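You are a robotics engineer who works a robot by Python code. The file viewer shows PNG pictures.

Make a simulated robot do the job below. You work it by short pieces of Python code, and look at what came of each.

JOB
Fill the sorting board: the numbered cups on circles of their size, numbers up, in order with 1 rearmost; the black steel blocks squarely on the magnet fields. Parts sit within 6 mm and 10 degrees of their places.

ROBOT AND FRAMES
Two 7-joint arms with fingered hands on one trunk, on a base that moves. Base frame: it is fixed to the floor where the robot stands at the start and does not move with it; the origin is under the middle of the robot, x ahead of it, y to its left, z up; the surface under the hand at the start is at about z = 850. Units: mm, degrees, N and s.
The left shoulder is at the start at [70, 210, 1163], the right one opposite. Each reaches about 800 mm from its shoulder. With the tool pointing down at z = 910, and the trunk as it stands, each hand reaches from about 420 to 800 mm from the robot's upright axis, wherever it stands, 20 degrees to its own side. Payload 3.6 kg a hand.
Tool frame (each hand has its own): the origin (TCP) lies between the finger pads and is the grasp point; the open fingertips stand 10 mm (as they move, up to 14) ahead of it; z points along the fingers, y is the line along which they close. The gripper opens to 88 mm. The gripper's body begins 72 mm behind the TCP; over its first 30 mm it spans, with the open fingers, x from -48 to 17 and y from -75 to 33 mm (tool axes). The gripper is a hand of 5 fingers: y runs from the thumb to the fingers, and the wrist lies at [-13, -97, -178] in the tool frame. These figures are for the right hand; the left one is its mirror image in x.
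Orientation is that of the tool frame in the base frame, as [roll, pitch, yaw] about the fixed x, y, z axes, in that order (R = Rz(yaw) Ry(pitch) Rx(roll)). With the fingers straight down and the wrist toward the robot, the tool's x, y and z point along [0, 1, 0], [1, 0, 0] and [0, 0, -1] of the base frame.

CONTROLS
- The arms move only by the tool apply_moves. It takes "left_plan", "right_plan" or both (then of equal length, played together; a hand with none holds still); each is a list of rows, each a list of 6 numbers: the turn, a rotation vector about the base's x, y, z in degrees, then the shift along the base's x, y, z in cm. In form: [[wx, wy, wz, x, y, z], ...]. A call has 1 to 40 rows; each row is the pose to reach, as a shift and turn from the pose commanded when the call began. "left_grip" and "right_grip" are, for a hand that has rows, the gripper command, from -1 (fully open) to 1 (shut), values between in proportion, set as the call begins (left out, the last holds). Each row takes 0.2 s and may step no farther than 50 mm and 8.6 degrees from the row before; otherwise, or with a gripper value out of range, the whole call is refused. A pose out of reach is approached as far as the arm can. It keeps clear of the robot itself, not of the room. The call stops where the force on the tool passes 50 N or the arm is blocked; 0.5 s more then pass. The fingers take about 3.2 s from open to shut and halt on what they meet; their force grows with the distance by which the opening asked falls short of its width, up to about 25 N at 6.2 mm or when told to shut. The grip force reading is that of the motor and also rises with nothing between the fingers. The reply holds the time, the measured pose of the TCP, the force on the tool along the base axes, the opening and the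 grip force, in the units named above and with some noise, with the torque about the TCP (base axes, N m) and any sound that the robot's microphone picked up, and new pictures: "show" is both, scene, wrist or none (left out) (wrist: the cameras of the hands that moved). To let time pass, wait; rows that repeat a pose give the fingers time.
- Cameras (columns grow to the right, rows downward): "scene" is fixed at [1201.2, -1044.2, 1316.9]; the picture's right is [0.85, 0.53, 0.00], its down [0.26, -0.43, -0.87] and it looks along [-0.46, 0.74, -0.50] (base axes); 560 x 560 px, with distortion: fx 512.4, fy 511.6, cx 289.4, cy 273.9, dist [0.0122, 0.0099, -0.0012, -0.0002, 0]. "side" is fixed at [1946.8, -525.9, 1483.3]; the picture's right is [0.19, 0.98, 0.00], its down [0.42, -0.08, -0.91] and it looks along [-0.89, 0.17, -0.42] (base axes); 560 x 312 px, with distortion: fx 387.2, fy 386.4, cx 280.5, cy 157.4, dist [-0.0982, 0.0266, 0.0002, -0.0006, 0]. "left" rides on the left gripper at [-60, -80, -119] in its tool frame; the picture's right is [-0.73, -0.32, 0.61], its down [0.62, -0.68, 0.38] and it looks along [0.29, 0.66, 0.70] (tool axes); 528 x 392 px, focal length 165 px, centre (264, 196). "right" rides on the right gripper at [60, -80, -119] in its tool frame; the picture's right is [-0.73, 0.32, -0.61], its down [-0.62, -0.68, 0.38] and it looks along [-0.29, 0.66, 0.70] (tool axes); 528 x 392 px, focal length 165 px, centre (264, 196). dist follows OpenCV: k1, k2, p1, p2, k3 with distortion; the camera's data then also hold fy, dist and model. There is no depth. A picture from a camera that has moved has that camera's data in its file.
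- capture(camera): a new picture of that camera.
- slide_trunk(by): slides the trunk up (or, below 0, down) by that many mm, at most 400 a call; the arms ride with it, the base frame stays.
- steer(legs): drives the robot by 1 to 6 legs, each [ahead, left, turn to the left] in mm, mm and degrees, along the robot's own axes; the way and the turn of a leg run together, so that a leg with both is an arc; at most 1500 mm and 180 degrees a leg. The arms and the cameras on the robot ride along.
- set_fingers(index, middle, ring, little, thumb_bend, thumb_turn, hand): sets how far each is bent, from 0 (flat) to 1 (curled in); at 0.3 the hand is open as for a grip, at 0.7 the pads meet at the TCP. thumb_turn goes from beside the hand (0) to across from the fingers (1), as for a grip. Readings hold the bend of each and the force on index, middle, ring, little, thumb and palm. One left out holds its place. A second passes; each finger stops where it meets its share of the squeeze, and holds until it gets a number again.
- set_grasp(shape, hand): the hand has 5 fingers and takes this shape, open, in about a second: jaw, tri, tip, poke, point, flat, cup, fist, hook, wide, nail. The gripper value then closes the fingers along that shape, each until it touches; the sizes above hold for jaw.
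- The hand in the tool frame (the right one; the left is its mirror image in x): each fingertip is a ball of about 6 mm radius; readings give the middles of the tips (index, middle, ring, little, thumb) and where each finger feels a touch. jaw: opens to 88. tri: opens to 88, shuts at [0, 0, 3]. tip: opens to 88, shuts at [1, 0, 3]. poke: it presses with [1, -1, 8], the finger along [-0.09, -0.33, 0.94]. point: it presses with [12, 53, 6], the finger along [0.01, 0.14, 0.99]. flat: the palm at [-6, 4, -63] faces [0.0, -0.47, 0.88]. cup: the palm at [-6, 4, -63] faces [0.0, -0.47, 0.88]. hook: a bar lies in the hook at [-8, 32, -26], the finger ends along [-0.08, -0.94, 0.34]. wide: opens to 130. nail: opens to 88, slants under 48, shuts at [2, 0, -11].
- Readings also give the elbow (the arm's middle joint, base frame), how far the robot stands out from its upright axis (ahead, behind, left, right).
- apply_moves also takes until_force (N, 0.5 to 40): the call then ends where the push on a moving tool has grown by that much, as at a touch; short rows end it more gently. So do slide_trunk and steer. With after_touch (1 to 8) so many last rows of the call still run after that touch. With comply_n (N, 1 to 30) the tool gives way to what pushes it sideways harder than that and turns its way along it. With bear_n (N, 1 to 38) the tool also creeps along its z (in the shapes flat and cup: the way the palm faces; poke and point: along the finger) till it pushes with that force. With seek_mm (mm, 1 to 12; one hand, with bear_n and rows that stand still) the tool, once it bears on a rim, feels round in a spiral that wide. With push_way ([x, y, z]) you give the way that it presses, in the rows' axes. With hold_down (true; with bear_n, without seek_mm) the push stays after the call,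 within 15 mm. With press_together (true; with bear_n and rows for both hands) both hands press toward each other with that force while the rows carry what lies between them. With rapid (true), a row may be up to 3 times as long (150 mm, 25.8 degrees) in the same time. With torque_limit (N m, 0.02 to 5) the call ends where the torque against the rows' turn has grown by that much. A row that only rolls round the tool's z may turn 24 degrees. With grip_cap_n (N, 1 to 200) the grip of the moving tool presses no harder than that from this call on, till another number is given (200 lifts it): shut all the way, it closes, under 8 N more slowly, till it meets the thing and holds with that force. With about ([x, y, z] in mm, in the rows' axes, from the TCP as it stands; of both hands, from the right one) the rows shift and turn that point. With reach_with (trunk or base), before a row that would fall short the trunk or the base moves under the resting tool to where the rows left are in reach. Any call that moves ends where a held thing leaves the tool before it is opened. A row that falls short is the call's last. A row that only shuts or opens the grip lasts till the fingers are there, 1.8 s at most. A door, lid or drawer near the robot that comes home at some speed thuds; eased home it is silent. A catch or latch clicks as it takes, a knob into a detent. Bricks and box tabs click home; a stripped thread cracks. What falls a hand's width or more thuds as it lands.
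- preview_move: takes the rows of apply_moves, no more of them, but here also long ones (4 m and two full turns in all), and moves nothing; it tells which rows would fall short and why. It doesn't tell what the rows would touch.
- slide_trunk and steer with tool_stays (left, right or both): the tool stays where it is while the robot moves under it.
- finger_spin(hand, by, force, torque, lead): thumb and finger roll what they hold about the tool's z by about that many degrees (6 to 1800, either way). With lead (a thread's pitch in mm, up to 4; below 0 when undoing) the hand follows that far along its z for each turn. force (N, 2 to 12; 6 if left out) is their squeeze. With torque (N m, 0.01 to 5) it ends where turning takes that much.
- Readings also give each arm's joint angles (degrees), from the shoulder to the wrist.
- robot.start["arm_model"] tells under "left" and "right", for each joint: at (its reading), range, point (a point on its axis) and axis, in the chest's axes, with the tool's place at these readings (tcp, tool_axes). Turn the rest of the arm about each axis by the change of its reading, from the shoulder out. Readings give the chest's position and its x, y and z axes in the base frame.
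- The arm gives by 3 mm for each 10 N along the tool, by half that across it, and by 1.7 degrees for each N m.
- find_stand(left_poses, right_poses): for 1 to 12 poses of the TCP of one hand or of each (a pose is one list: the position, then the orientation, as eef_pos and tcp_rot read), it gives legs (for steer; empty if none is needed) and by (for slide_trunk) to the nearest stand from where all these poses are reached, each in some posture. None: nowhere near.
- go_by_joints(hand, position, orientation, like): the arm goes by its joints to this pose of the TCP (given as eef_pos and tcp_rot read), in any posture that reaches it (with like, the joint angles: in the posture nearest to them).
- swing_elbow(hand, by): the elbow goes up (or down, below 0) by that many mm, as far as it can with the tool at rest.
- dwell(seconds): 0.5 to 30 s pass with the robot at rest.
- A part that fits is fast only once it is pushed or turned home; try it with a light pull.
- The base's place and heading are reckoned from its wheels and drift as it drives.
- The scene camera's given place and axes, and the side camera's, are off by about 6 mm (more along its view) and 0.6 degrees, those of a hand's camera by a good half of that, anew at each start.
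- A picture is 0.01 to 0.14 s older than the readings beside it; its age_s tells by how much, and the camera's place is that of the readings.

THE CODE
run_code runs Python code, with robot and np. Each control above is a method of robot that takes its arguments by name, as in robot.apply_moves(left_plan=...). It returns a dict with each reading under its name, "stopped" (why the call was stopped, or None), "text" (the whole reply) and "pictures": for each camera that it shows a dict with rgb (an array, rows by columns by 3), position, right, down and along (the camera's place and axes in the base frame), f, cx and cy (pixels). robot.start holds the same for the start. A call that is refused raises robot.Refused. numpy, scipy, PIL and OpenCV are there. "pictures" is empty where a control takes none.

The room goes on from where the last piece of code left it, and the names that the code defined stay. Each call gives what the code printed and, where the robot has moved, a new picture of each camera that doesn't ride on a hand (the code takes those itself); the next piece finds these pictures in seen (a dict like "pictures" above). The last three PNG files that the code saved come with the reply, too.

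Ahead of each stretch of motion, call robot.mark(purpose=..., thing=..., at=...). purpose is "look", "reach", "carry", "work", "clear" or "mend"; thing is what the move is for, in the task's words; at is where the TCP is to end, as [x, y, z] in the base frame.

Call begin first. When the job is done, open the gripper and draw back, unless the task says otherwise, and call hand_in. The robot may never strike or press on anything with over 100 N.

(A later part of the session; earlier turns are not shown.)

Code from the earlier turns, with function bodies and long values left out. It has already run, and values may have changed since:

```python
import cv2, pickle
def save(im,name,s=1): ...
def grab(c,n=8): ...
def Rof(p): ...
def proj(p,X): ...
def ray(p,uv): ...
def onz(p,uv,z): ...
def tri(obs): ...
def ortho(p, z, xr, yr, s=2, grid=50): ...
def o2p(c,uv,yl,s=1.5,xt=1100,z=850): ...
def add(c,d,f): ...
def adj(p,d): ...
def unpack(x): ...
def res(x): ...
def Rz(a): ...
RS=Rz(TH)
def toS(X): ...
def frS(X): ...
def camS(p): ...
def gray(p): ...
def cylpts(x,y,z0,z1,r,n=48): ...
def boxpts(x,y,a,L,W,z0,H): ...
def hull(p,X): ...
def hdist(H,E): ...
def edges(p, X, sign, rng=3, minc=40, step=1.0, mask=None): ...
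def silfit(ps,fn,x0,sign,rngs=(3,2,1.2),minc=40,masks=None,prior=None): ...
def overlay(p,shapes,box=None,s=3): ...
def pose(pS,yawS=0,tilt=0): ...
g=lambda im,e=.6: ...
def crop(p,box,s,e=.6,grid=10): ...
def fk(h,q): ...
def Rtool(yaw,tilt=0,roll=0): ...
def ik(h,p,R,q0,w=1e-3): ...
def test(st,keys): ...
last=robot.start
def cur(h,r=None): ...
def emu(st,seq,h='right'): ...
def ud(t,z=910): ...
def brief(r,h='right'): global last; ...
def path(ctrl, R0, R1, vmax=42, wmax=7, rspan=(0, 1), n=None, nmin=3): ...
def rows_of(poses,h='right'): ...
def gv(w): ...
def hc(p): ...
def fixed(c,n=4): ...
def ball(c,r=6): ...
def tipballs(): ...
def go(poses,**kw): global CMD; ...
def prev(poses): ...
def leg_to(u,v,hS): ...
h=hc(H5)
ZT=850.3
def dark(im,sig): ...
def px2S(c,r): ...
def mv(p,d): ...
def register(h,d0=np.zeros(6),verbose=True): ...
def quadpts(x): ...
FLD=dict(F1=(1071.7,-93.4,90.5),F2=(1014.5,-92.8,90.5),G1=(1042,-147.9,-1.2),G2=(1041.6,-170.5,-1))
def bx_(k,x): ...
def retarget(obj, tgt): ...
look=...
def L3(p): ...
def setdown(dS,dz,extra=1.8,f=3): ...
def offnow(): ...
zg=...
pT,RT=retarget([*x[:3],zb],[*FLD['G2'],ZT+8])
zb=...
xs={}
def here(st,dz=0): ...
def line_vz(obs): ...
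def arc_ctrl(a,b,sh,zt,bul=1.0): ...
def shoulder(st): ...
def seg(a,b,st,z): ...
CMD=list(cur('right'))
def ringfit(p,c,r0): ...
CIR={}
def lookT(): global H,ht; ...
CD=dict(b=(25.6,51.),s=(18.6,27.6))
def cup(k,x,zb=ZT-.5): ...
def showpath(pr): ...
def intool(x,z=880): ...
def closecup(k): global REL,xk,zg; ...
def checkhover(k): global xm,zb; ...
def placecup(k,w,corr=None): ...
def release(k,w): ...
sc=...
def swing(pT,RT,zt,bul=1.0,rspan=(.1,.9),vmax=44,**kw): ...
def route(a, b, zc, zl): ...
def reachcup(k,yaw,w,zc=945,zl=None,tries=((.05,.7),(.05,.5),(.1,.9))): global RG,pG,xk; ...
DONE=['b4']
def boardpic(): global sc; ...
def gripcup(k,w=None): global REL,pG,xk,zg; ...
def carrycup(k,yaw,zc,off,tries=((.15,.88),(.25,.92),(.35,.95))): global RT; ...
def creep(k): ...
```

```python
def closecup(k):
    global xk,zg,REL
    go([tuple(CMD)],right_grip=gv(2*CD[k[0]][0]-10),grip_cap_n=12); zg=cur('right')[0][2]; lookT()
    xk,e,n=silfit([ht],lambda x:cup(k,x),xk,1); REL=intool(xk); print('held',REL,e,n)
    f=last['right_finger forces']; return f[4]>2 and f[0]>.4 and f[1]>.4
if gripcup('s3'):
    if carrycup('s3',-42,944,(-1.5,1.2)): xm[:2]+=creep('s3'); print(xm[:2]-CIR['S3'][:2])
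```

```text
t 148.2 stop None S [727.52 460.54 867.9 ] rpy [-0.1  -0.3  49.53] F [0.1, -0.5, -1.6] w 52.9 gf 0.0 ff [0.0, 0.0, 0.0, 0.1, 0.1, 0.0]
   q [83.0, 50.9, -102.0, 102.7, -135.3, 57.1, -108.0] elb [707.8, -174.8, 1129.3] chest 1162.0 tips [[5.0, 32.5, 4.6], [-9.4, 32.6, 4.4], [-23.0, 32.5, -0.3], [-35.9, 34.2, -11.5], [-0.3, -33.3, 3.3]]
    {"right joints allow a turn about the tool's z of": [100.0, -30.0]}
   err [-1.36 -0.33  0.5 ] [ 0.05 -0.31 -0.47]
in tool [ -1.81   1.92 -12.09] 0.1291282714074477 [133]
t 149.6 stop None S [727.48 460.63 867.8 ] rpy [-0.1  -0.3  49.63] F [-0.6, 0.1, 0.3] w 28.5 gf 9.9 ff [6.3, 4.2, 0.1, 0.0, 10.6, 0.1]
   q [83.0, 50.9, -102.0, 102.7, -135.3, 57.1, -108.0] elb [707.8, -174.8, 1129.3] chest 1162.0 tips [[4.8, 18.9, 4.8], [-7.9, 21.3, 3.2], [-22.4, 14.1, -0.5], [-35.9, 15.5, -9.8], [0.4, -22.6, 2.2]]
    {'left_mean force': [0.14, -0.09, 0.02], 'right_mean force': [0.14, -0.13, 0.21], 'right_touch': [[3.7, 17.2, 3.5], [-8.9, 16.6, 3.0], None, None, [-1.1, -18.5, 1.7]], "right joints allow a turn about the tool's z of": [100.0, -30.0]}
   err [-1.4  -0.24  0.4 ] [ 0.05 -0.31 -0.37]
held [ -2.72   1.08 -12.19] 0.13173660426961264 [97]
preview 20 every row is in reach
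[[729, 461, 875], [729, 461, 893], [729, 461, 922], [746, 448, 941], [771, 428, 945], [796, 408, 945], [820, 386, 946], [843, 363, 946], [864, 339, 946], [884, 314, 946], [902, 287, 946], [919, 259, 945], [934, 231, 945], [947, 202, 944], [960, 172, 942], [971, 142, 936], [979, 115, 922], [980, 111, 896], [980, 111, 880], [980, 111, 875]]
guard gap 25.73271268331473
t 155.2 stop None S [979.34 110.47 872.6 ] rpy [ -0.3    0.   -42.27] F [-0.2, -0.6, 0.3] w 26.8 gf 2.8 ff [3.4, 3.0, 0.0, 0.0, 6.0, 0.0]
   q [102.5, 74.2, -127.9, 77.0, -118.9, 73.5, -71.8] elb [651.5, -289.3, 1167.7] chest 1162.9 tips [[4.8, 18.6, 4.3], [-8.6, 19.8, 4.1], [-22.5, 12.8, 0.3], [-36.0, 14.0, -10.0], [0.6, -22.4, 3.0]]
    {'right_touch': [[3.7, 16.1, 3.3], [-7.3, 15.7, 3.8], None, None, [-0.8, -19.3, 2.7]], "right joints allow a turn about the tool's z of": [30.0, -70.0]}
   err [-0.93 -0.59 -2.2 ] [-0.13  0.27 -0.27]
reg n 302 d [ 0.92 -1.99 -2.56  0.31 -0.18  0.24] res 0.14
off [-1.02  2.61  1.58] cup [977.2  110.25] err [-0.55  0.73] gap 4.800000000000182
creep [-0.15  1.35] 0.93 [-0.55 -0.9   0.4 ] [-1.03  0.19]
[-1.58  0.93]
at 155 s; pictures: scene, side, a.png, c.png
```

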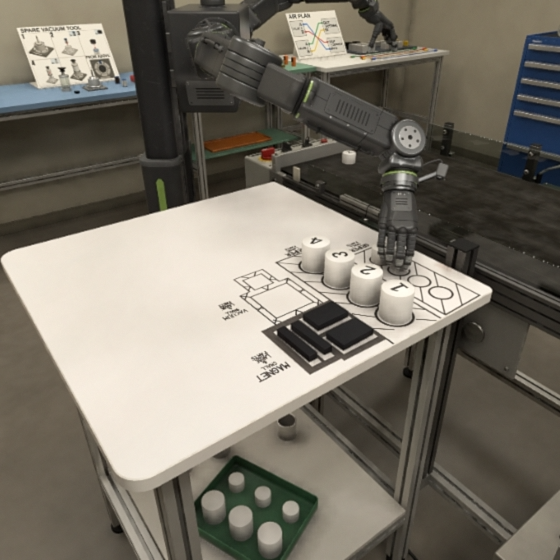

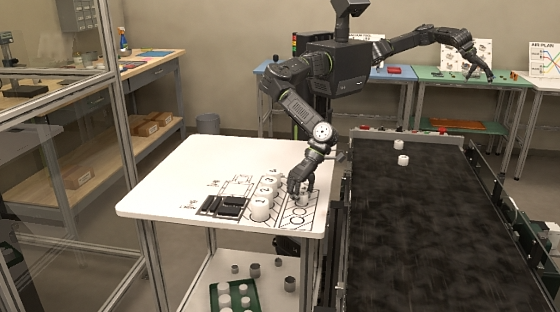

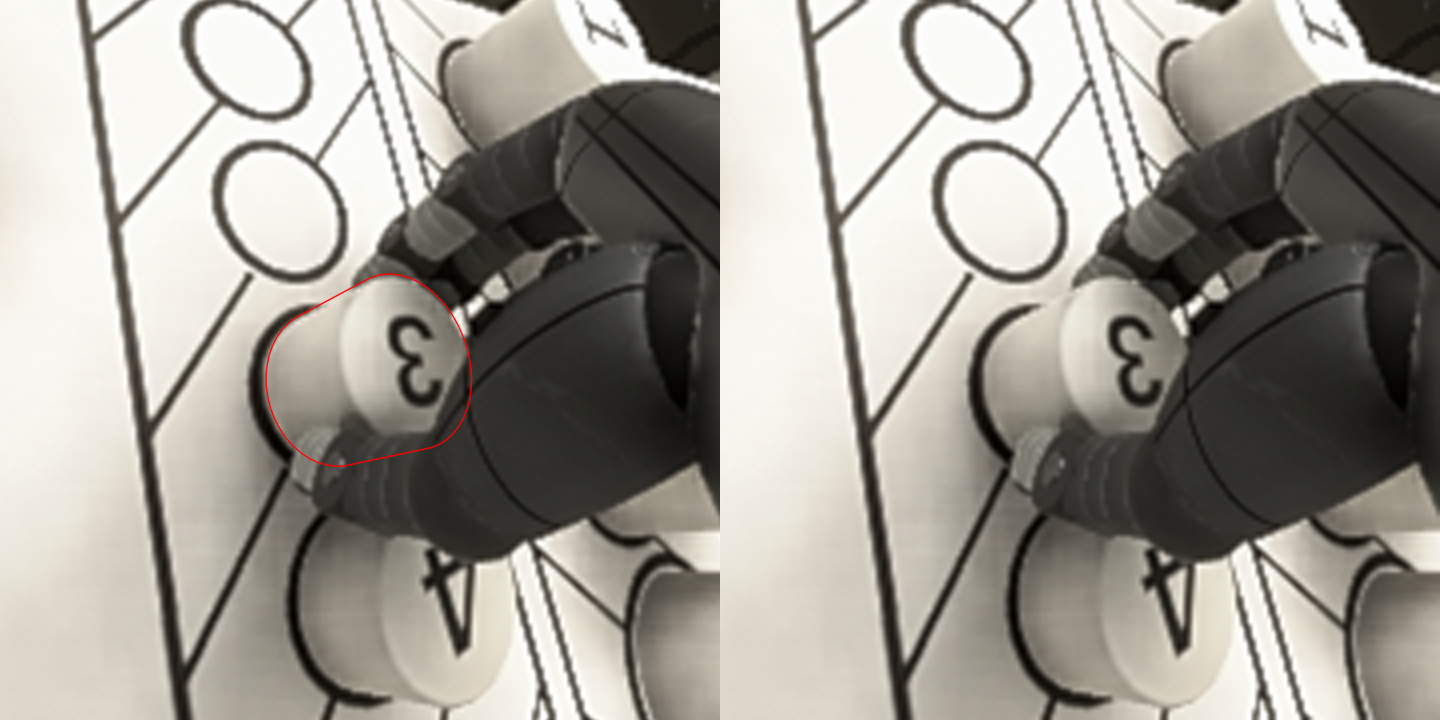

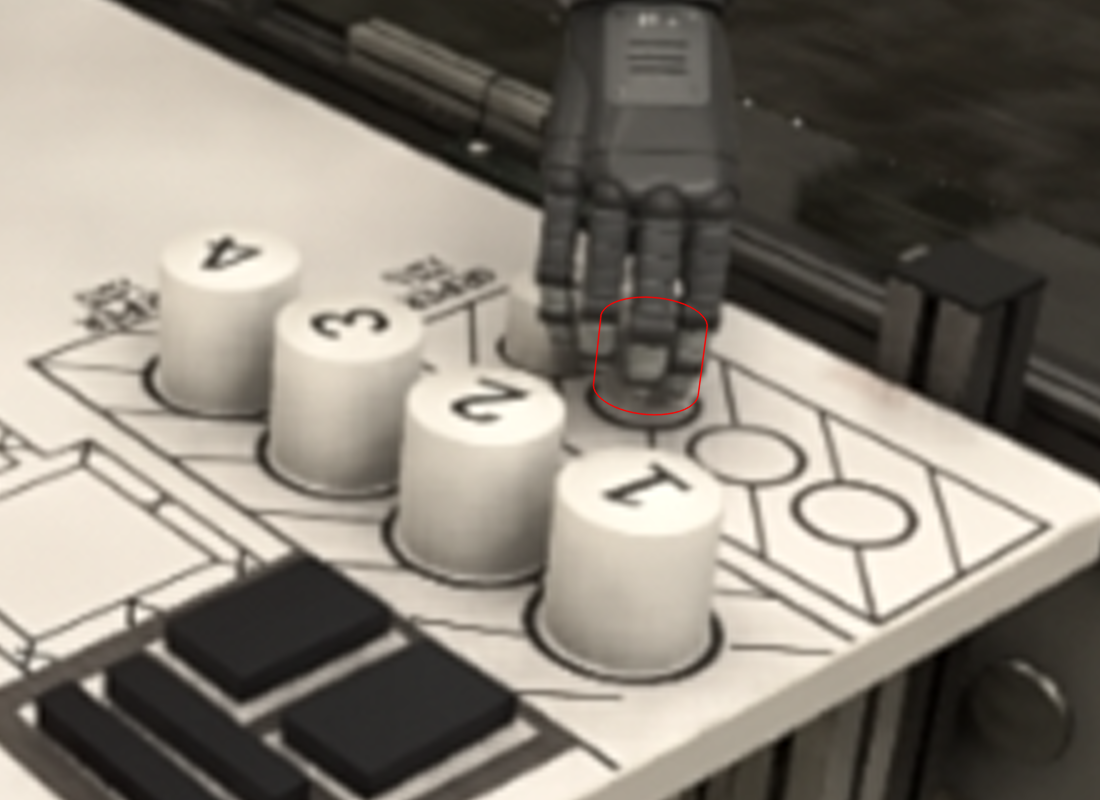

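```python
zb+=.8
if placecup('s3',51):
    DONE.append('s3'); reachcup('s2',90,None,zc=938,zl=920,tries=((.04,.75),(.04,.6),(.04,.9))); boardpic()
```

```text
t 156.6 stop None S [980.94 109.71 866.8 ] rpy [ -0.3    0.   -42.27] F [0.9, -0.1, 1.4] w 28.5 gf 6.0 ff [2.8, 2.3, 0.0, 0.0, 5.2, 0.0]
   q [101.2, 73.6, -128.1, 75.9, -118.6, 72.0, -71.5] elb [651.5, -287.1, 1165.4] chest 1162.9 tips [[5.8, 19.4, 2.8], [-9.0, 20.4, 2.9], [-22.5, 12.8, 0.3], [-36.0, 14.0, -10.0], [-0.2, -24.5, 3.4]]
    {'right_touch': [[2.4, 15.3, 3.2], [-9.2, 15.3, 3.1], None, None, [-1.4, -20.5, 3.1]], "right joints allow a turn about the tool's z of": [40.0, -70.0]}
   err [-0.45 -0.13  0.6 ] [-0.13  0.27 -0.27]
t 158.0 stop None S [981.87 110.08 865.3 ] rpy [ -0.3    0.   -42.27] F [1.2, 0.0, 0.7] w 51.3 gf 0.1 ff [0.0, 0.0, 0.1, 0.0, 0.1, 0.0]
   q [101.1, 73.6, -128.1, 75.8, -118.6, 72.0, -71.5] elb [651.5, -287.1, 1165.4] chest 1162.9 tips [[4.7, 30.8, 3.9], [-9.8, 30.8, 4.1], [-23.1, 32.7, 0.0], [-34.7, 33.0, -9.9], [-0.3, -32.7, 2.1]]
    {'left_mean force': [0.1, -0.21, -0.3], 'right_mean force': [0.12, 0.11, 0.54], "right joints allow a turn about the tool's z of": [40.0, -70.0]}
   err [ 0.48  0.24 -0.9 ] [-0.13  0.27 -0.27]
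pre s2 [ 0.14 -0.15] 0.13 [49, 33]
preview 28 every row is in reach
[[981, 110, 874], [981, 110, 891], [980, 115, 918], [972, 143, 930], [959, 171, 935], [944, 198, 937], [928, 225, 938], [911, 251, 939], [894, 277, 939], [875, 303, 939], [855, 327, 940], [834, 349, 940], [810, 370, 940], [785, 389, 940], [759, 405, 940], [731, 419, 940], [702, 431, 940], [672, 441, 940], [642, 448, 940], [611, 452, 939], [579, 453, 939], [548, 451, 939], [517, 449, 938], [486, 447, 935], [472, 446, 919], [472, 446, 904], [472, 446, 898]]
t 164.6 stop None S [471.01 444.72 897.4 ] rpy [-0.   -0.2  89.63] F [0.7, -0.5, 0.6] w 51.8 gf 0.1 ff [0.0, 0.1, 0.0, 0.0, 0.0, 0.1]
   q [97.0, 35.1, -116.0, 131.5, -139.9, 55.8, -101.5] elb [716.8, -92.8, 1182.8] chest 1161.7 tips [[4.7, 30.8, 3.9], [-9.8, 30.8, 4.1], [-23.1, 32.7, 0.0], [-34.7, 33.0, -9.9], [0.0, -31.8, 2.3]]
    {"right joints allow a turn about the tool's z of": [310.0, -40.0]}
   err [-0.67 -0.89 -1.  ] [ 0.19 -0.07 -0.37]
s2 [474.64 444.89] [ 2.16 -0.72] 0.1432650762162182 [102]
at 165 s; pictures: scene, side, a.png, c.png
```

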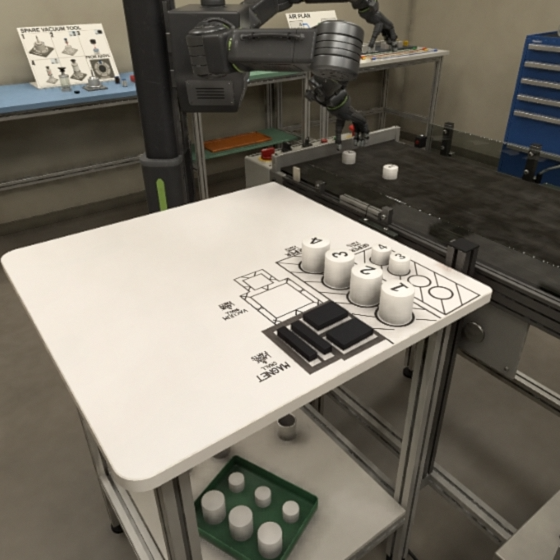

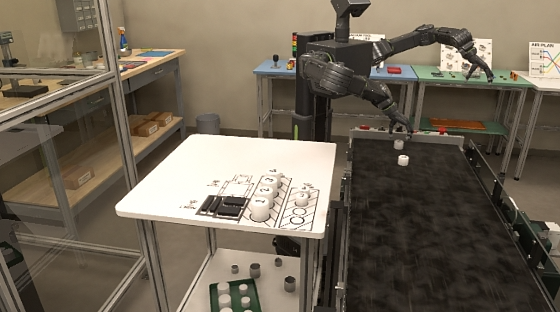

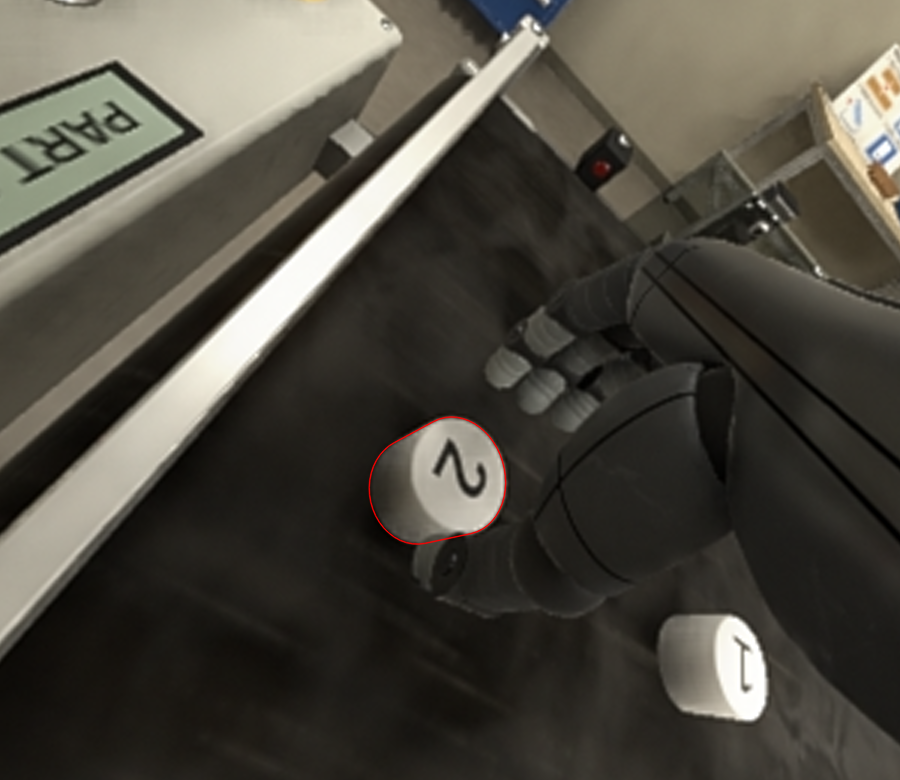

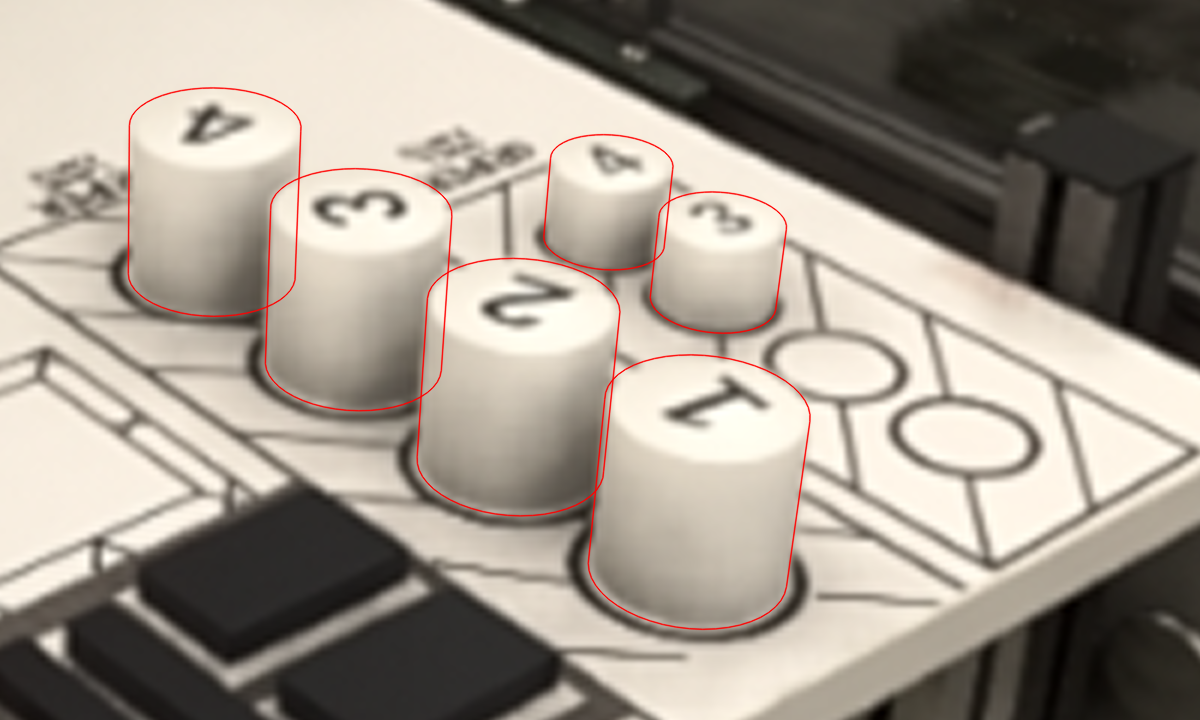

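```python
if gripcup('s2'):
    if carrycup('s2',-41,944,(-2.5,2.0),((.08,.91),(.15,.92),(.25,.93))): xm[:2]+=creep('s2'); print(xm[:2]-CIR['S2'][:2])
```

```text
t 165.8 stop None S [471.96 443.16 868.1 ] rpy [-0.   -0.2  89.63] F [0.7, -0.5, 0.0] w 51.8 gf 0.0 ff [0.1, 0.0, 0.0, 0.0, 0.0, 0.0]
   q [92.2, 34.5, -117.5, 129.2, -145.8, 55.2, -100.4] elb [719.3, -88.2, 1158.2] chest 1161.7 tips [[4.7, 30.8, 3.9], [-9.8, 30.8, 4.1], [-23.1, 32.7, 0.0], [-34.7, 33.0, -9.9], [0.0, -31.8, 2.3]]
    {"right joints allow a turn about the tool's z of": [310.0, -40.0]}
   err [-1.08 -1.72  0.7 ] [ 0.19 -0.07 -0.37]
in tool [ -2.97   1.67 -11.89] 0.12562806097836 [97]
t 167.3 stop None S [472.31 443.09 868.  ] rpy [-0.   -0.2  89.63] F [0.1, -0.4, 0.4] w 28.5 gf 8.6 ff [6.0, 4.4, 0.1, 0.0, 9.9, 0.0]
   q [92.2, 34.6, -117.5, 129.2, -145.7, 55.2, -100.5] elb [719.3, -88.2, 1158.2] chest 1161.7 tips [[5.1, 19.9, 3.9], [-9.3, 21.6, 3.3], [-23.4, 14.3, -0.2], [-36.2, 15.4, -10.2], [-0.2, -22.1, 2.1]]
    {'left_mean force': [0.1, -0.02, -0.08], 'right_mean force': [0.06, 0.13, 0.12], 'right_touch': [[4.1, 16.1, 4.9], [-7.5, 17.0, 3.7], None, None, [-1.9, -18.6, 2.5]], "right joints allow a turn about the tool's z of": [310.0, -40.0]}
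   err [-0.73 -1.8   0.6 ] [ 0.19 -0.07 -0.37]
held [ -3.19   0.58 -12.  ] 0.14208326348402983 [62]
preview 24 every row is in reach
[[473, 445, 876], [473, 445, 898], [476, 445, 932], [512, 447, 942], [551, 449, 945], [589, 450, 945], [628, 448, 946], [666, 441, 946], [703, 431, 946], [739, 418, 946], [774, 402, 946], [807, 383, 946], [838, 360, 946], [868, 336, 946], [895, 309, 945], [921, 280, 945], [944, 249, 945], [967, 218, 944], [989, 187, 942], [1010, 155, 939], [1025, 122, 928], [1029, 111, 901], [1029, 111, 881], [1029, 111, 875]]
guard gap 23.689245673495975
t 173.6 stop None S [1029.89  112.3   875.  ] rpy [  0.     0.1  -41.47] F [-0.8, -0.9, 0.8] w 27.7 gf 4.6 ff [3.6, 3.9, 0.1, 0.0, 7.0, 0.1]
   q [93.2, 67.5, -119.9, 58.9, -114.3, 67.5, -82.4] elb [668.2, -258.7, 1157.2] chest 1163.9 tips [[5.0, 20.0, 2.9], [-10.3, 19.9, 3.9], [-23.2, 12.9, 0.2], [-36.5, 14.8, -10.4], [0.9, -23.2, 3.3]]
    {'right_touch': [[3.4, 15.6, 3.2], [-8.8, 15.3, 4.1], None, None, [0.2, -18.5, 3.5]], "right joints allow a turn about the tool's z of": [30.0, -60.0]}
   err [0.66 1.32 0.  ] [ 0.09  0.05 -0.47]
reg n 164 d [ 1.24 -1.09 -3.15  0.33 -0.16  0.29] res 0.18
off [-2.34  1.01  1.05] cup [1025.84  110.56] err [0.77 0.37] gap 7.0
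creep [0.55 1.45] 0.97 [-1.23 -0.53  0.4 ] [-1.21 -0.57]
[-0.44 -0.2 ]
at 174 s; pictures: scene, side, a.png, c.png
```

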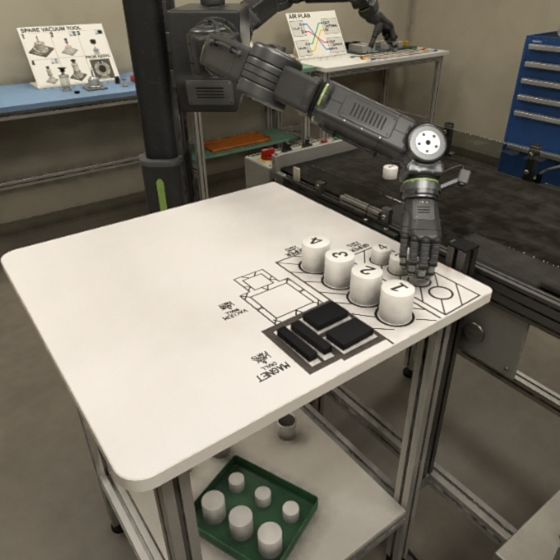

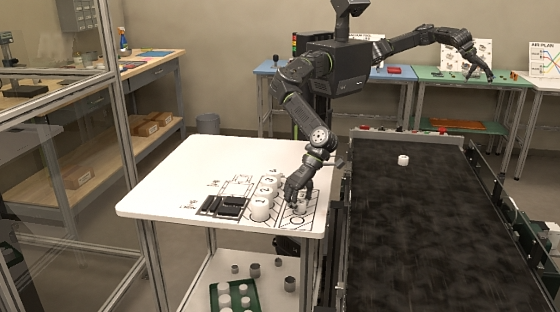

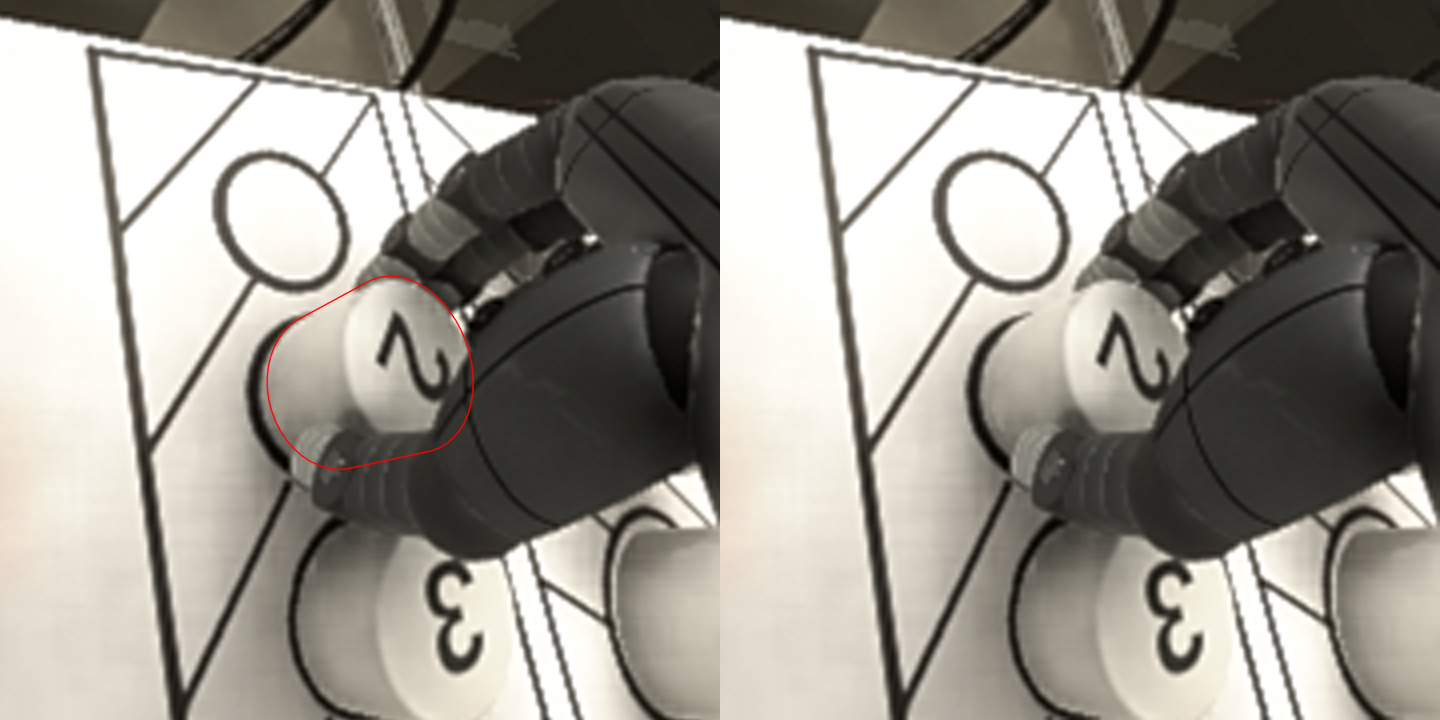

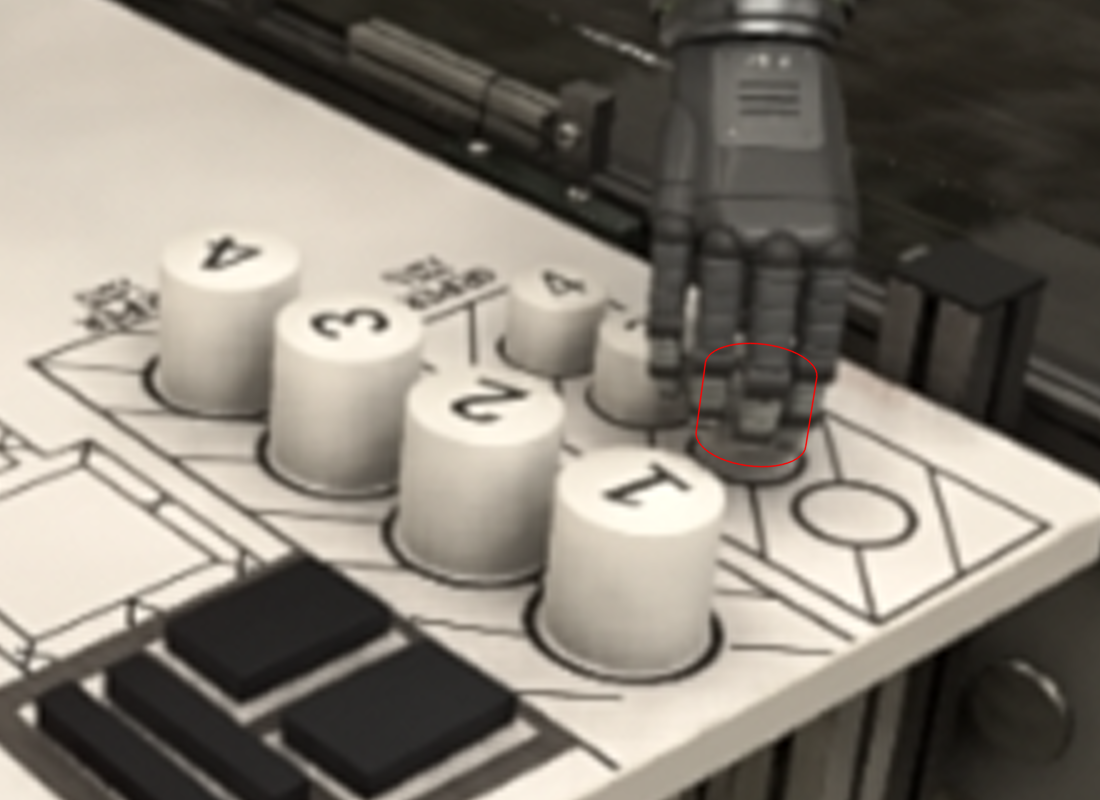

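```python
zb+=.4
if placecup('s2',51,[-.2,-.2]):
    DONE.append('s2'); reachcup('s1',65,None,zc=938,zl=925,tries=((.05,.8),(.04,.6),(.04,.9))); boardpic()
```

```text
t 175.1 stop None S [1027.64  111.72  867.  ] rpy [  0.     0.1  -41.47] F [0.3, 0.5, 1.2] w 27.1 gf 4.4 ff [3.8, 3.6, 0.2, 0.0, 7.1, 0.0]
   q [91.8, 66.9, -119.9, 58.0, -114.0, 66.4, -82.0] elb [677.0, -256.0, 1150.4] chest 1164.0 tips [[4.3, 19.9, 4.0], [-9.2, 20.1, 3.4], [-23.2, 12.9, 0.2], [-36.5, 14.8, -10.4], [-0.1, -23.5, 3.1]]
    {'right_touch': [[3.2, 16.2, 2.5], [-8.6, 15.4, 3.9], None, None, [-1.1, -17.9, 2.8]], "right joints allow a turn about the tool's z of": [30.0, -60.0]}
   err [-1.71  0.28  0.2 ] [ 0.09  0.05 -0.47]
t 176.5 stop None S [1027.77  111.67  866.7 ] rpy [  0.     0.1  -41.47] F [-1.0, -0.3, -0.5] w 51.5 gf 0.1 ff [0.1, 0.0, 0.1, 0.0, 0.0, 0.0]
   q [91.8, 66.9, -119.9, 58.0, -113.9, 66.4, -82.0] elb [677.0, -256.0, 1150.4] chest 1163.9 tips [[5.2, 31.1, 2.8], [-9.8, 30.8, 3.1], [-22.7, 31.8, 2.1], [-36.2, 33.0, -10.0], [0.1, -32.3, 3.4]]
    {'left_mean force': [0.03, 0.22, 0.07], 'right_mean force': [-0.16, 0.23, 0.17], "right joints allow a turn about the tool's z of": [30.0, -60.0]}
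   err [-1.58  0.23 -0.1 ] [ 0.09  0.05 -0.47]
pre s1 [-0.18  0.48] 0.13 [53, 37]
preview 22 every row is in reach
[[1029, 111, 875], [1029, 111, 894], [1026, 118, 923], [1012, 147, 933], [994, 176, 937], [974, 205, 938], [954, 233, 939], [932, 260, 939], [910, 286, 940], [885, 310, 940], [860, 333, 940], [832, 355, 940], [804, 374, 940], [774, 392, 940], [743, 407, 940], [711, 421, 939], [679, 432, 939], [646, 443, 936], [629, 449, 921], [629, 449, 904], [629, 449, 898]]
t 181.6 stop None S [627.99 450.83 900.1 ] rpy [-0.1  -0.1  64.73] F [0.0, -0.5, -0.3] w 51.3 gf 0.0 ff [0.1, 0.0, 0.0, 0.1, 0.1, 0.0]
   q [97.5, 49.1, -115.9, 119.7, -134.8, 55.2, -103.3] elb [708.8, -165.8, 1178.8] chest 1164.3 tips [[4.9, 32.9, 3.1], [-9.5, 31.8, 4.0], [-22.7, 31.8, 2.1], [-36.2, 33.0, -10.0], [0.1, -32.3, 3.4]]
    {"right joints allow a turn about the tool's z of": [120.0, -30.0]}
   err [-0.69  1.69  1.7 ] [-0.   -0.14 -0.27]
s1 [630.36 450.55] [1.03 2.09] 0.24714189509884293 [136]
at 182 s; pictures: scene, side, a.png, c.png
```

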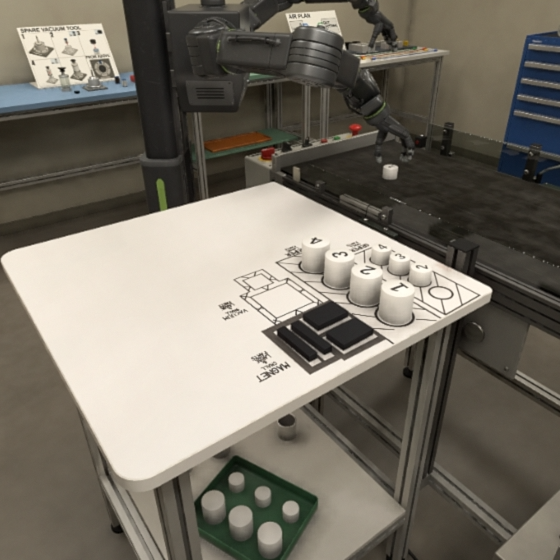

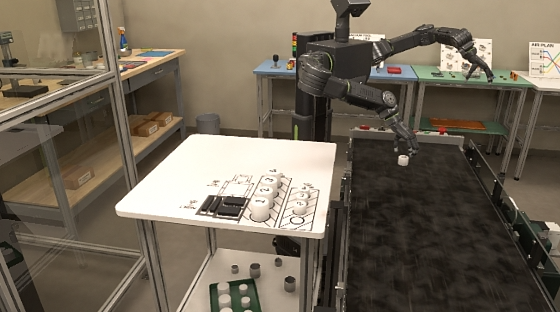

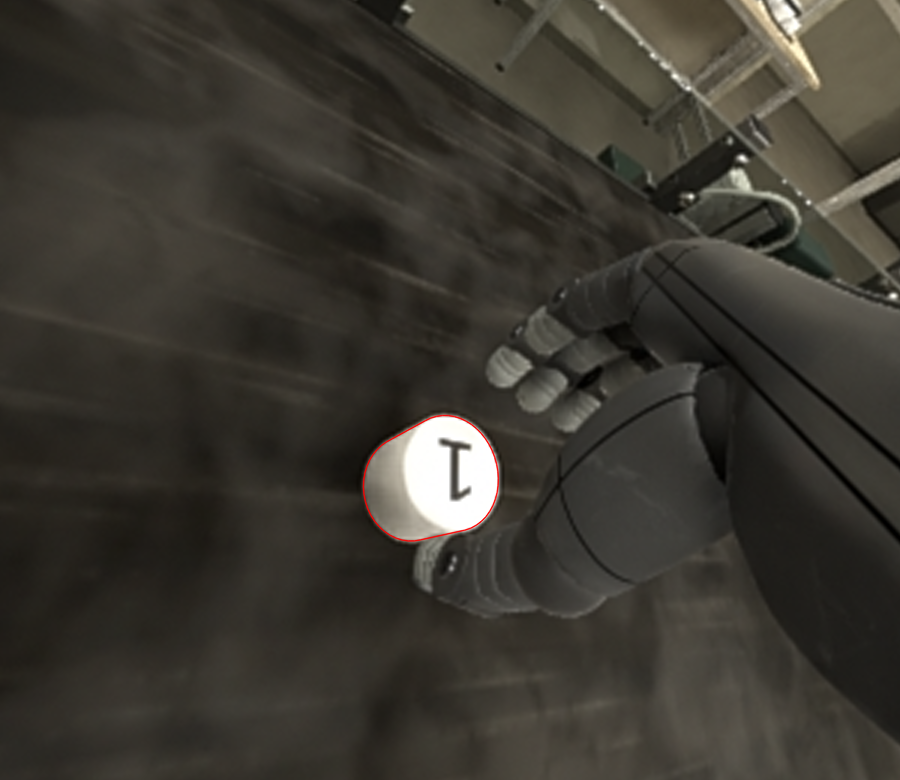

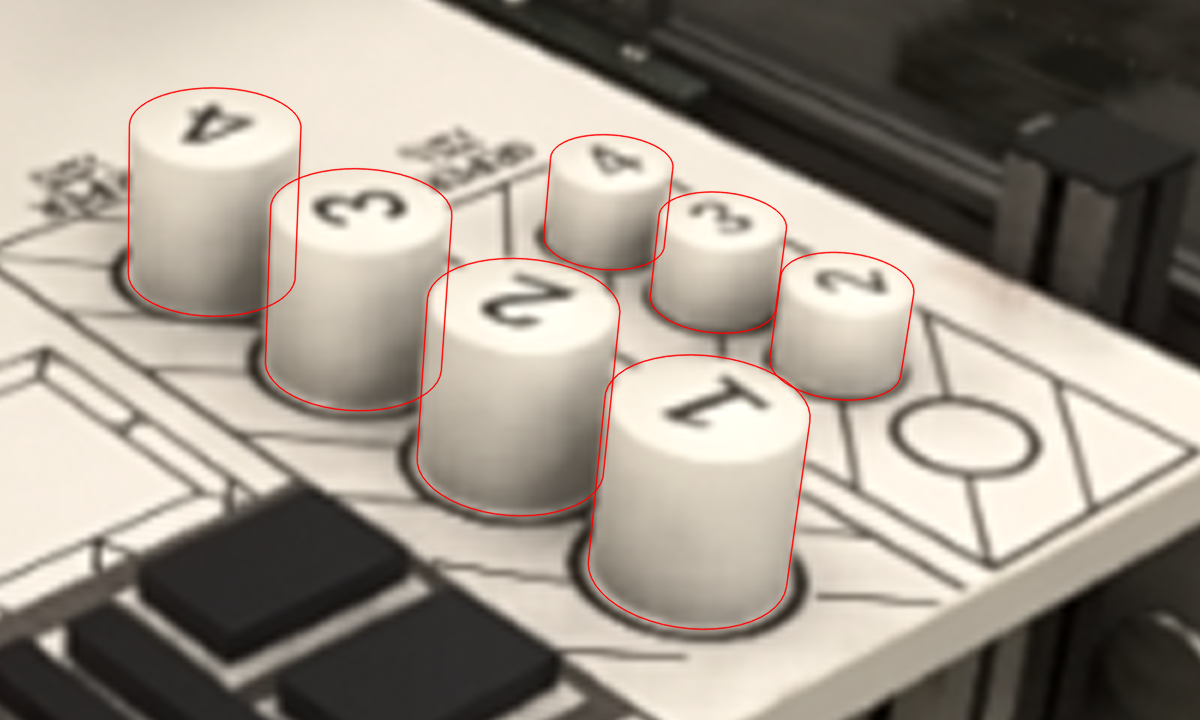

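```python
if gripcup('s1'):
    if carrycup('s1',-40,944,(-2.8,1.2),((.08,.9),(.15,.92),(.25,.93))): xm[:2]+=creep('s1'); print(xm[:2]-CIR['S1'][:2])
```

```text
t 182.8 stop None S [627.58 450.78 868.4 ] rpy [-0.1  -0.1  64.73] F [-0.2, -0.7, 0.4] w 51.3 gf 0.0 ff [0.0, 0.1, 0.0, 0.1, 0.0, 0.0]
   q [94.3, 47.3, -118.0, 117.3, -139.8, 53.0, -100.0] elb [712.8, -160.3, 1164.8] chest 1162.3 tips [[4.9, 32.9, 3.1], [-9.5, 31.8, 4.0], [-22.7, 31.8, 2.1], [-36.2, 33.0, -10.0], [0.1, -32.3, 3.4]]
    {"right joints allow a turn about the tool's z of": [120.0, -30.0]}
   err [-1.33 -0.45  1.  ] [-0.   -0.14 -0.27]
in tool [ -2.61  -0.9  -11.6 ] 0.13197165499100283 [122]
t 184.5 stop None S [627.49 450.74 868.4 ] rpy [-0.1  -0.1  64.73] F [-0.3, 0.6, -0.4] w 28.8 gf 7.8 ff [4.3, 2.6, 0.0, 0.0, 6.3, 0.0]
   q [94.3, 47.3, -117.9, 117.3, -139.8, 53.0, -100.0] elb [711.8, -159.0, 1165.4] chest 1162.3 tips [[5.1, 21.0, 2.9], [-9.1, 22.4, 3.1], [-23.0, 16.5, 0.8], [-36.9, 19.4, -10.2], [0.4, -21.8, 2.6]]
    {'left_mean force': [-0.03, 0.13, -0.09], 'right_mean force': [0.12, -0.24, -0.13], 'right_touch': [[4.5, 16.9, 3.1], [-8.0, 18.1, 3.4], None, None, [-1.8, -18.2, 2.4]], "right joints allow a turn about the tool's z of": [120.0, -30.0]}
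   err [-1.42 -0.49  1.  ] [-0.   -0.14 -0.27]
held [ -3.99   2.22 -11.59] 0.13595598423650082 [93]
preview 20 every row is in reach
[[629, 451, 877], [629, 451, 899], [632, 450, 933], [667, 434, 943], [703, 418, 945], [739, 401, 945], [774, 383, 946], [808, 362, 946], [841, 341, 946], [873, 318, 946], [905, 293, 946], [934, 267, 946], [963, 240, 945], [991, 212, 945], [1018, 183, 943], [1045, 154, 939], [1068, 124, 929], [1076, 113, 902], [1076, 113, 882], [1076, 113, 875]]
guard gap 23.80181396692069
t 189.9 stop None S [1076.27  111.06  875.1 ] rpy [ -0.3   -0.3  -40.27] F [0.3, -0.4, -0.1] w 29.3 gf 10.6 ff [3.5, 2.6, 0.1, 0.1, 5.9, 0.0]
   q [83.1, 55.1, -112.7, 29.3, -105.2, 61.1, -100.3] elb [698.9, -200.9, 1127.2] chest 1162.4 tips [[5.1, 21.0, 2.9], [-9.8, 22.0, 2.3], [-23.6, 14.4, 1.0], [-35.9, 16.6, -10.5], [0.2, -21.3, 1.9]]
    {'right_touch': [[3.9, 17.0, 3.6], [-7.4, 18.1, 3.5], None, None, [-1.0, -17.9, 2.3]], "right joints allow a turn about the tool's z of": [0.0, -50.0]}
   err [ 0.06 -2.13 -0.3 ] [-0.41  0.12 -0.27]
reg n 114 d [ 2.9  -1.44 -2.04  0.41  0.16  0.09] res 0.29
off [-1.31  2.88 -0.13] cup [1074.1   109.27] err [ 1.54 -0.63] gap 6.700000000000159
creep [-0.35  1.25] 0.97 [-0.33 -0.95  0.4 ] [-0.94  0.36]
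[ 0.6  -0.27]
at 190 s; pictures: scene, side, a.png, c.png
```

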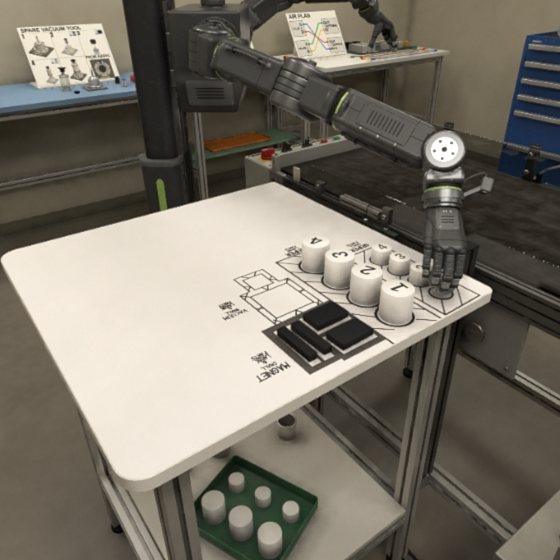

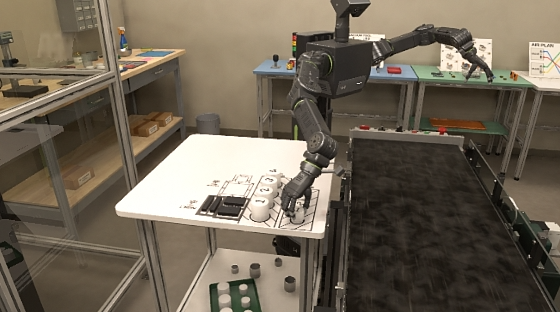

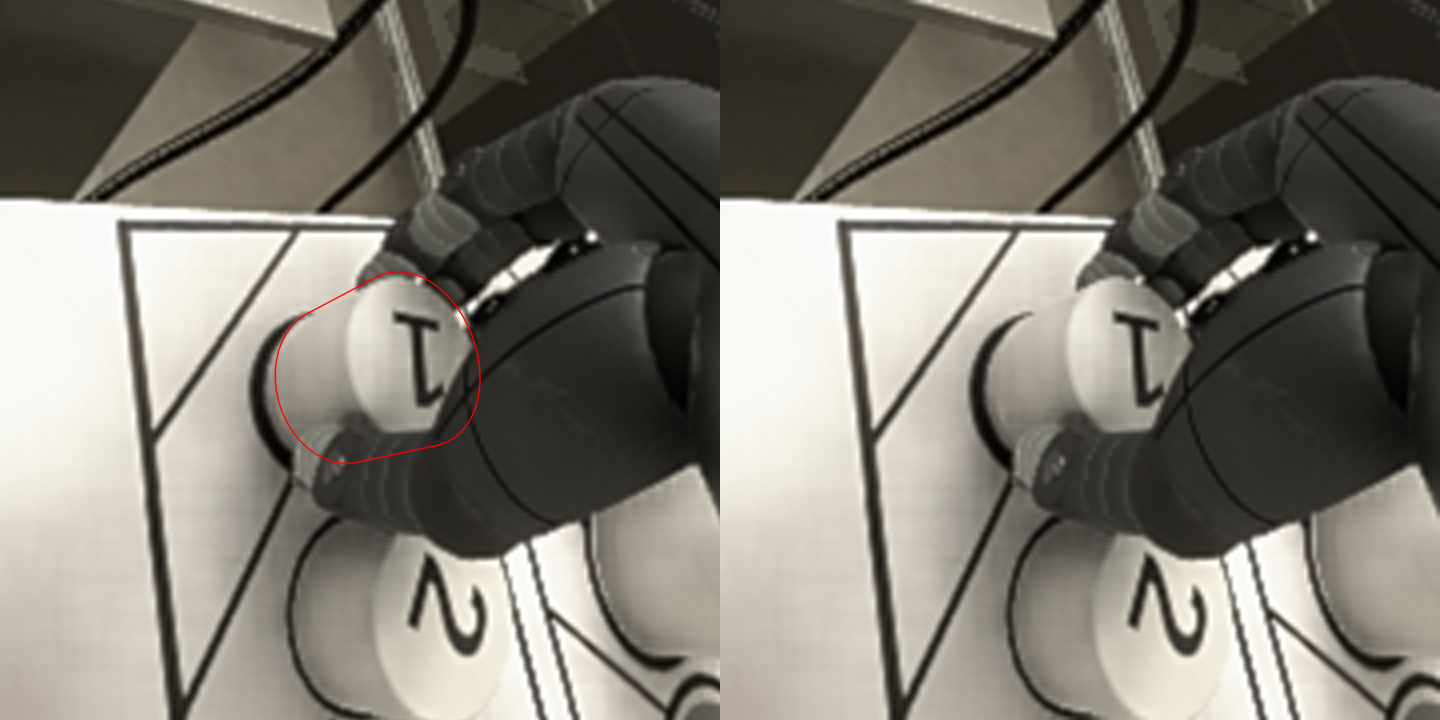

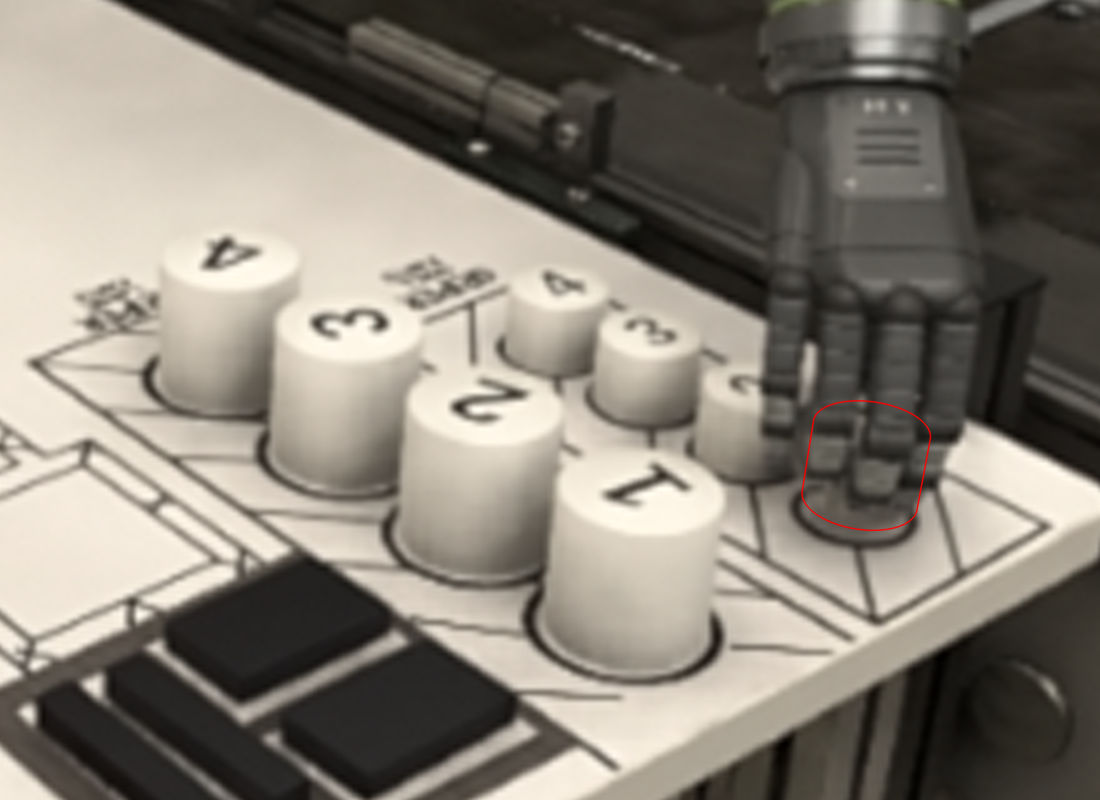

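```python
zb+=.4
if placecup('s1',51,[-.2,0]):
    DONE.append('s1'); p0,R0=CMD; pE=frS([790,20,985]); RE=RS@Rtool(15)
    pr=path([p0,p0+[0,0,35],p0+[0,0,75],p0+frS([-110,-25,105]),pE],R0,RE,vmax=38,rspan=(.12,.85)); showpath(pr)
    if prev(pr):
        robot.mark(purpose='clear',thing='sorting board',at=L3(pE)); go(pr,right_grip=-1)
        look(); boardpic(); sd_=fixed('side',4)
        fin={}
        for k,f in (('A','F2'),('B','F1'),('C','G1'),('D','G2')):
            fin[k]=silfit([sc],lambda x:bx_(k,[*x,ZT]),xs.get(k,FLD[f]),-1,rngs=(1.5,1.2))[0]; print(k,fin[k]-FLD[f])
        sh=[cup(k,CIR[('L' if k[0]=='b' else 'S')+k[1]],ZT) for k in DONE]
        save(overlay(h,sh,(150,40,340,220),6),'a.png')
        save(overlay(sd_,sh+[bx_(k,[*fin[k],ZT]) for k in fin],(180,150,340,240),8),'b.png')
```

```text
t 191.4 stop None S [1075.74  112.67  866.7 ] rpy [ -0.3   -0.3  -40.17] F [0.4, 0.6, -0.6] w 29.5 gf 7.1 ff [2.8, 2.1, 0.0, 0.1, 4.5, 0.0]
   q [81.5, 54.1, -112.3, 27.4, -104.4, 60.1, -100.8] elb [700.4, -193.4, 1122.9] chest 1162.4 tips [[5.1, 21.0, 2.9], [-9.4, 21.0, 3.0], [-23.6, 14.4, 1.0], [-35.9, 16.6, -10.5], [-0.1, -22.1, 4.6]]
    {'right_touch': [[3.7, 16.8, 2.7], [-7.0, 18.1, 2.9], None, None, [-0.7, -18.2, 3.3]], "right joints allow a turn about the tool's z of": [0.0, -50.0]}
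   err [-0.31  0.55 -0.5 ] [-0.41  0.12 -0.17]
t 192.7 stop None S [1075.7   112.77  866.7 ] rpy [ -0.3   -0.3  -40.17] F [0.0, 0.0, -0.3] w 50.6 gf 0.1 ff [0.1, 0.0, 0.0, 0.0, 0.1, 0.0]
   q [81.5, 54.1, -112.3, 27.4, -104.4, 60.1, -100.8] elb [700.4, -193.4, 1122.9] chest 1162.4 tips [[4.9, 31.0, 2.9], [-9.1, 30.9, 3.0], [-21.7, 32.2, 1.1], [-36.1, 33.2, -9.7], [0.0, -33.1, 3.1]]
    {'left_mean force': [-0.23, 0.06, 0.0], 'right_mean force': [0.2, -0.03, -0.13], "right joints allow a turn about the tool's z of": [0.0, -50.0]}
   err [-0.35  0.65 -0.5 ] [-0.41  0.12 -0.17]
[[1076, 112, 875], [1076, 112, 894], [1076, 112, 924], [1054, 107, 946], [1023, 100, 957], [992, 92, 964], [961, 82, 968], [929, 71, 972], [898, 60, 976], [867, 49, 979], [836, 38, 981], [811, 28, 983], [795, 22, 985], [790, 20, 985]]
preview 14 every row is in reach
t 196.4 stop None S [789.25  19.47 987.2 ] rpy [-0.2   0.   14.73] F [0.9, -0.1, 0.1] w 83.1 gf 0.0 ff [0.0, 0.1, 0.0, 0.1, 0.0, 0.1]
   q [96.7, 132.4, -92.3, 132.9, -115.7, 66.4, -137.6] elb [377.0, -401.8, 1140.1] chest 1162.9 tips [[4.6, 49.2, 1.9], [-9.3, 50.5, 3.2], [-22.3, 50.9, 0.2], [-36.0, 48.4, -16.5], [-0.2, -51.8, 1.7]]
    {"right joints allow a turn about the tool's z of": [190.0, -20.0]}
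   err [-0.75 -0.53  2.2 ] [-0.2   0.02 -0.27]
reg n 439 d [ 3.18  1.67 -3.24  0.14 -0.13  0.34] res 0.12
A [-1.06  0.52  0.4 ]
B [-1.58  0.41  1.79]
C [-0.18  3.07  2.68]
D [-0.27 -0.02  1.37]
at 196 s; pictures: scene, side, c.png, a.png, b.png
```

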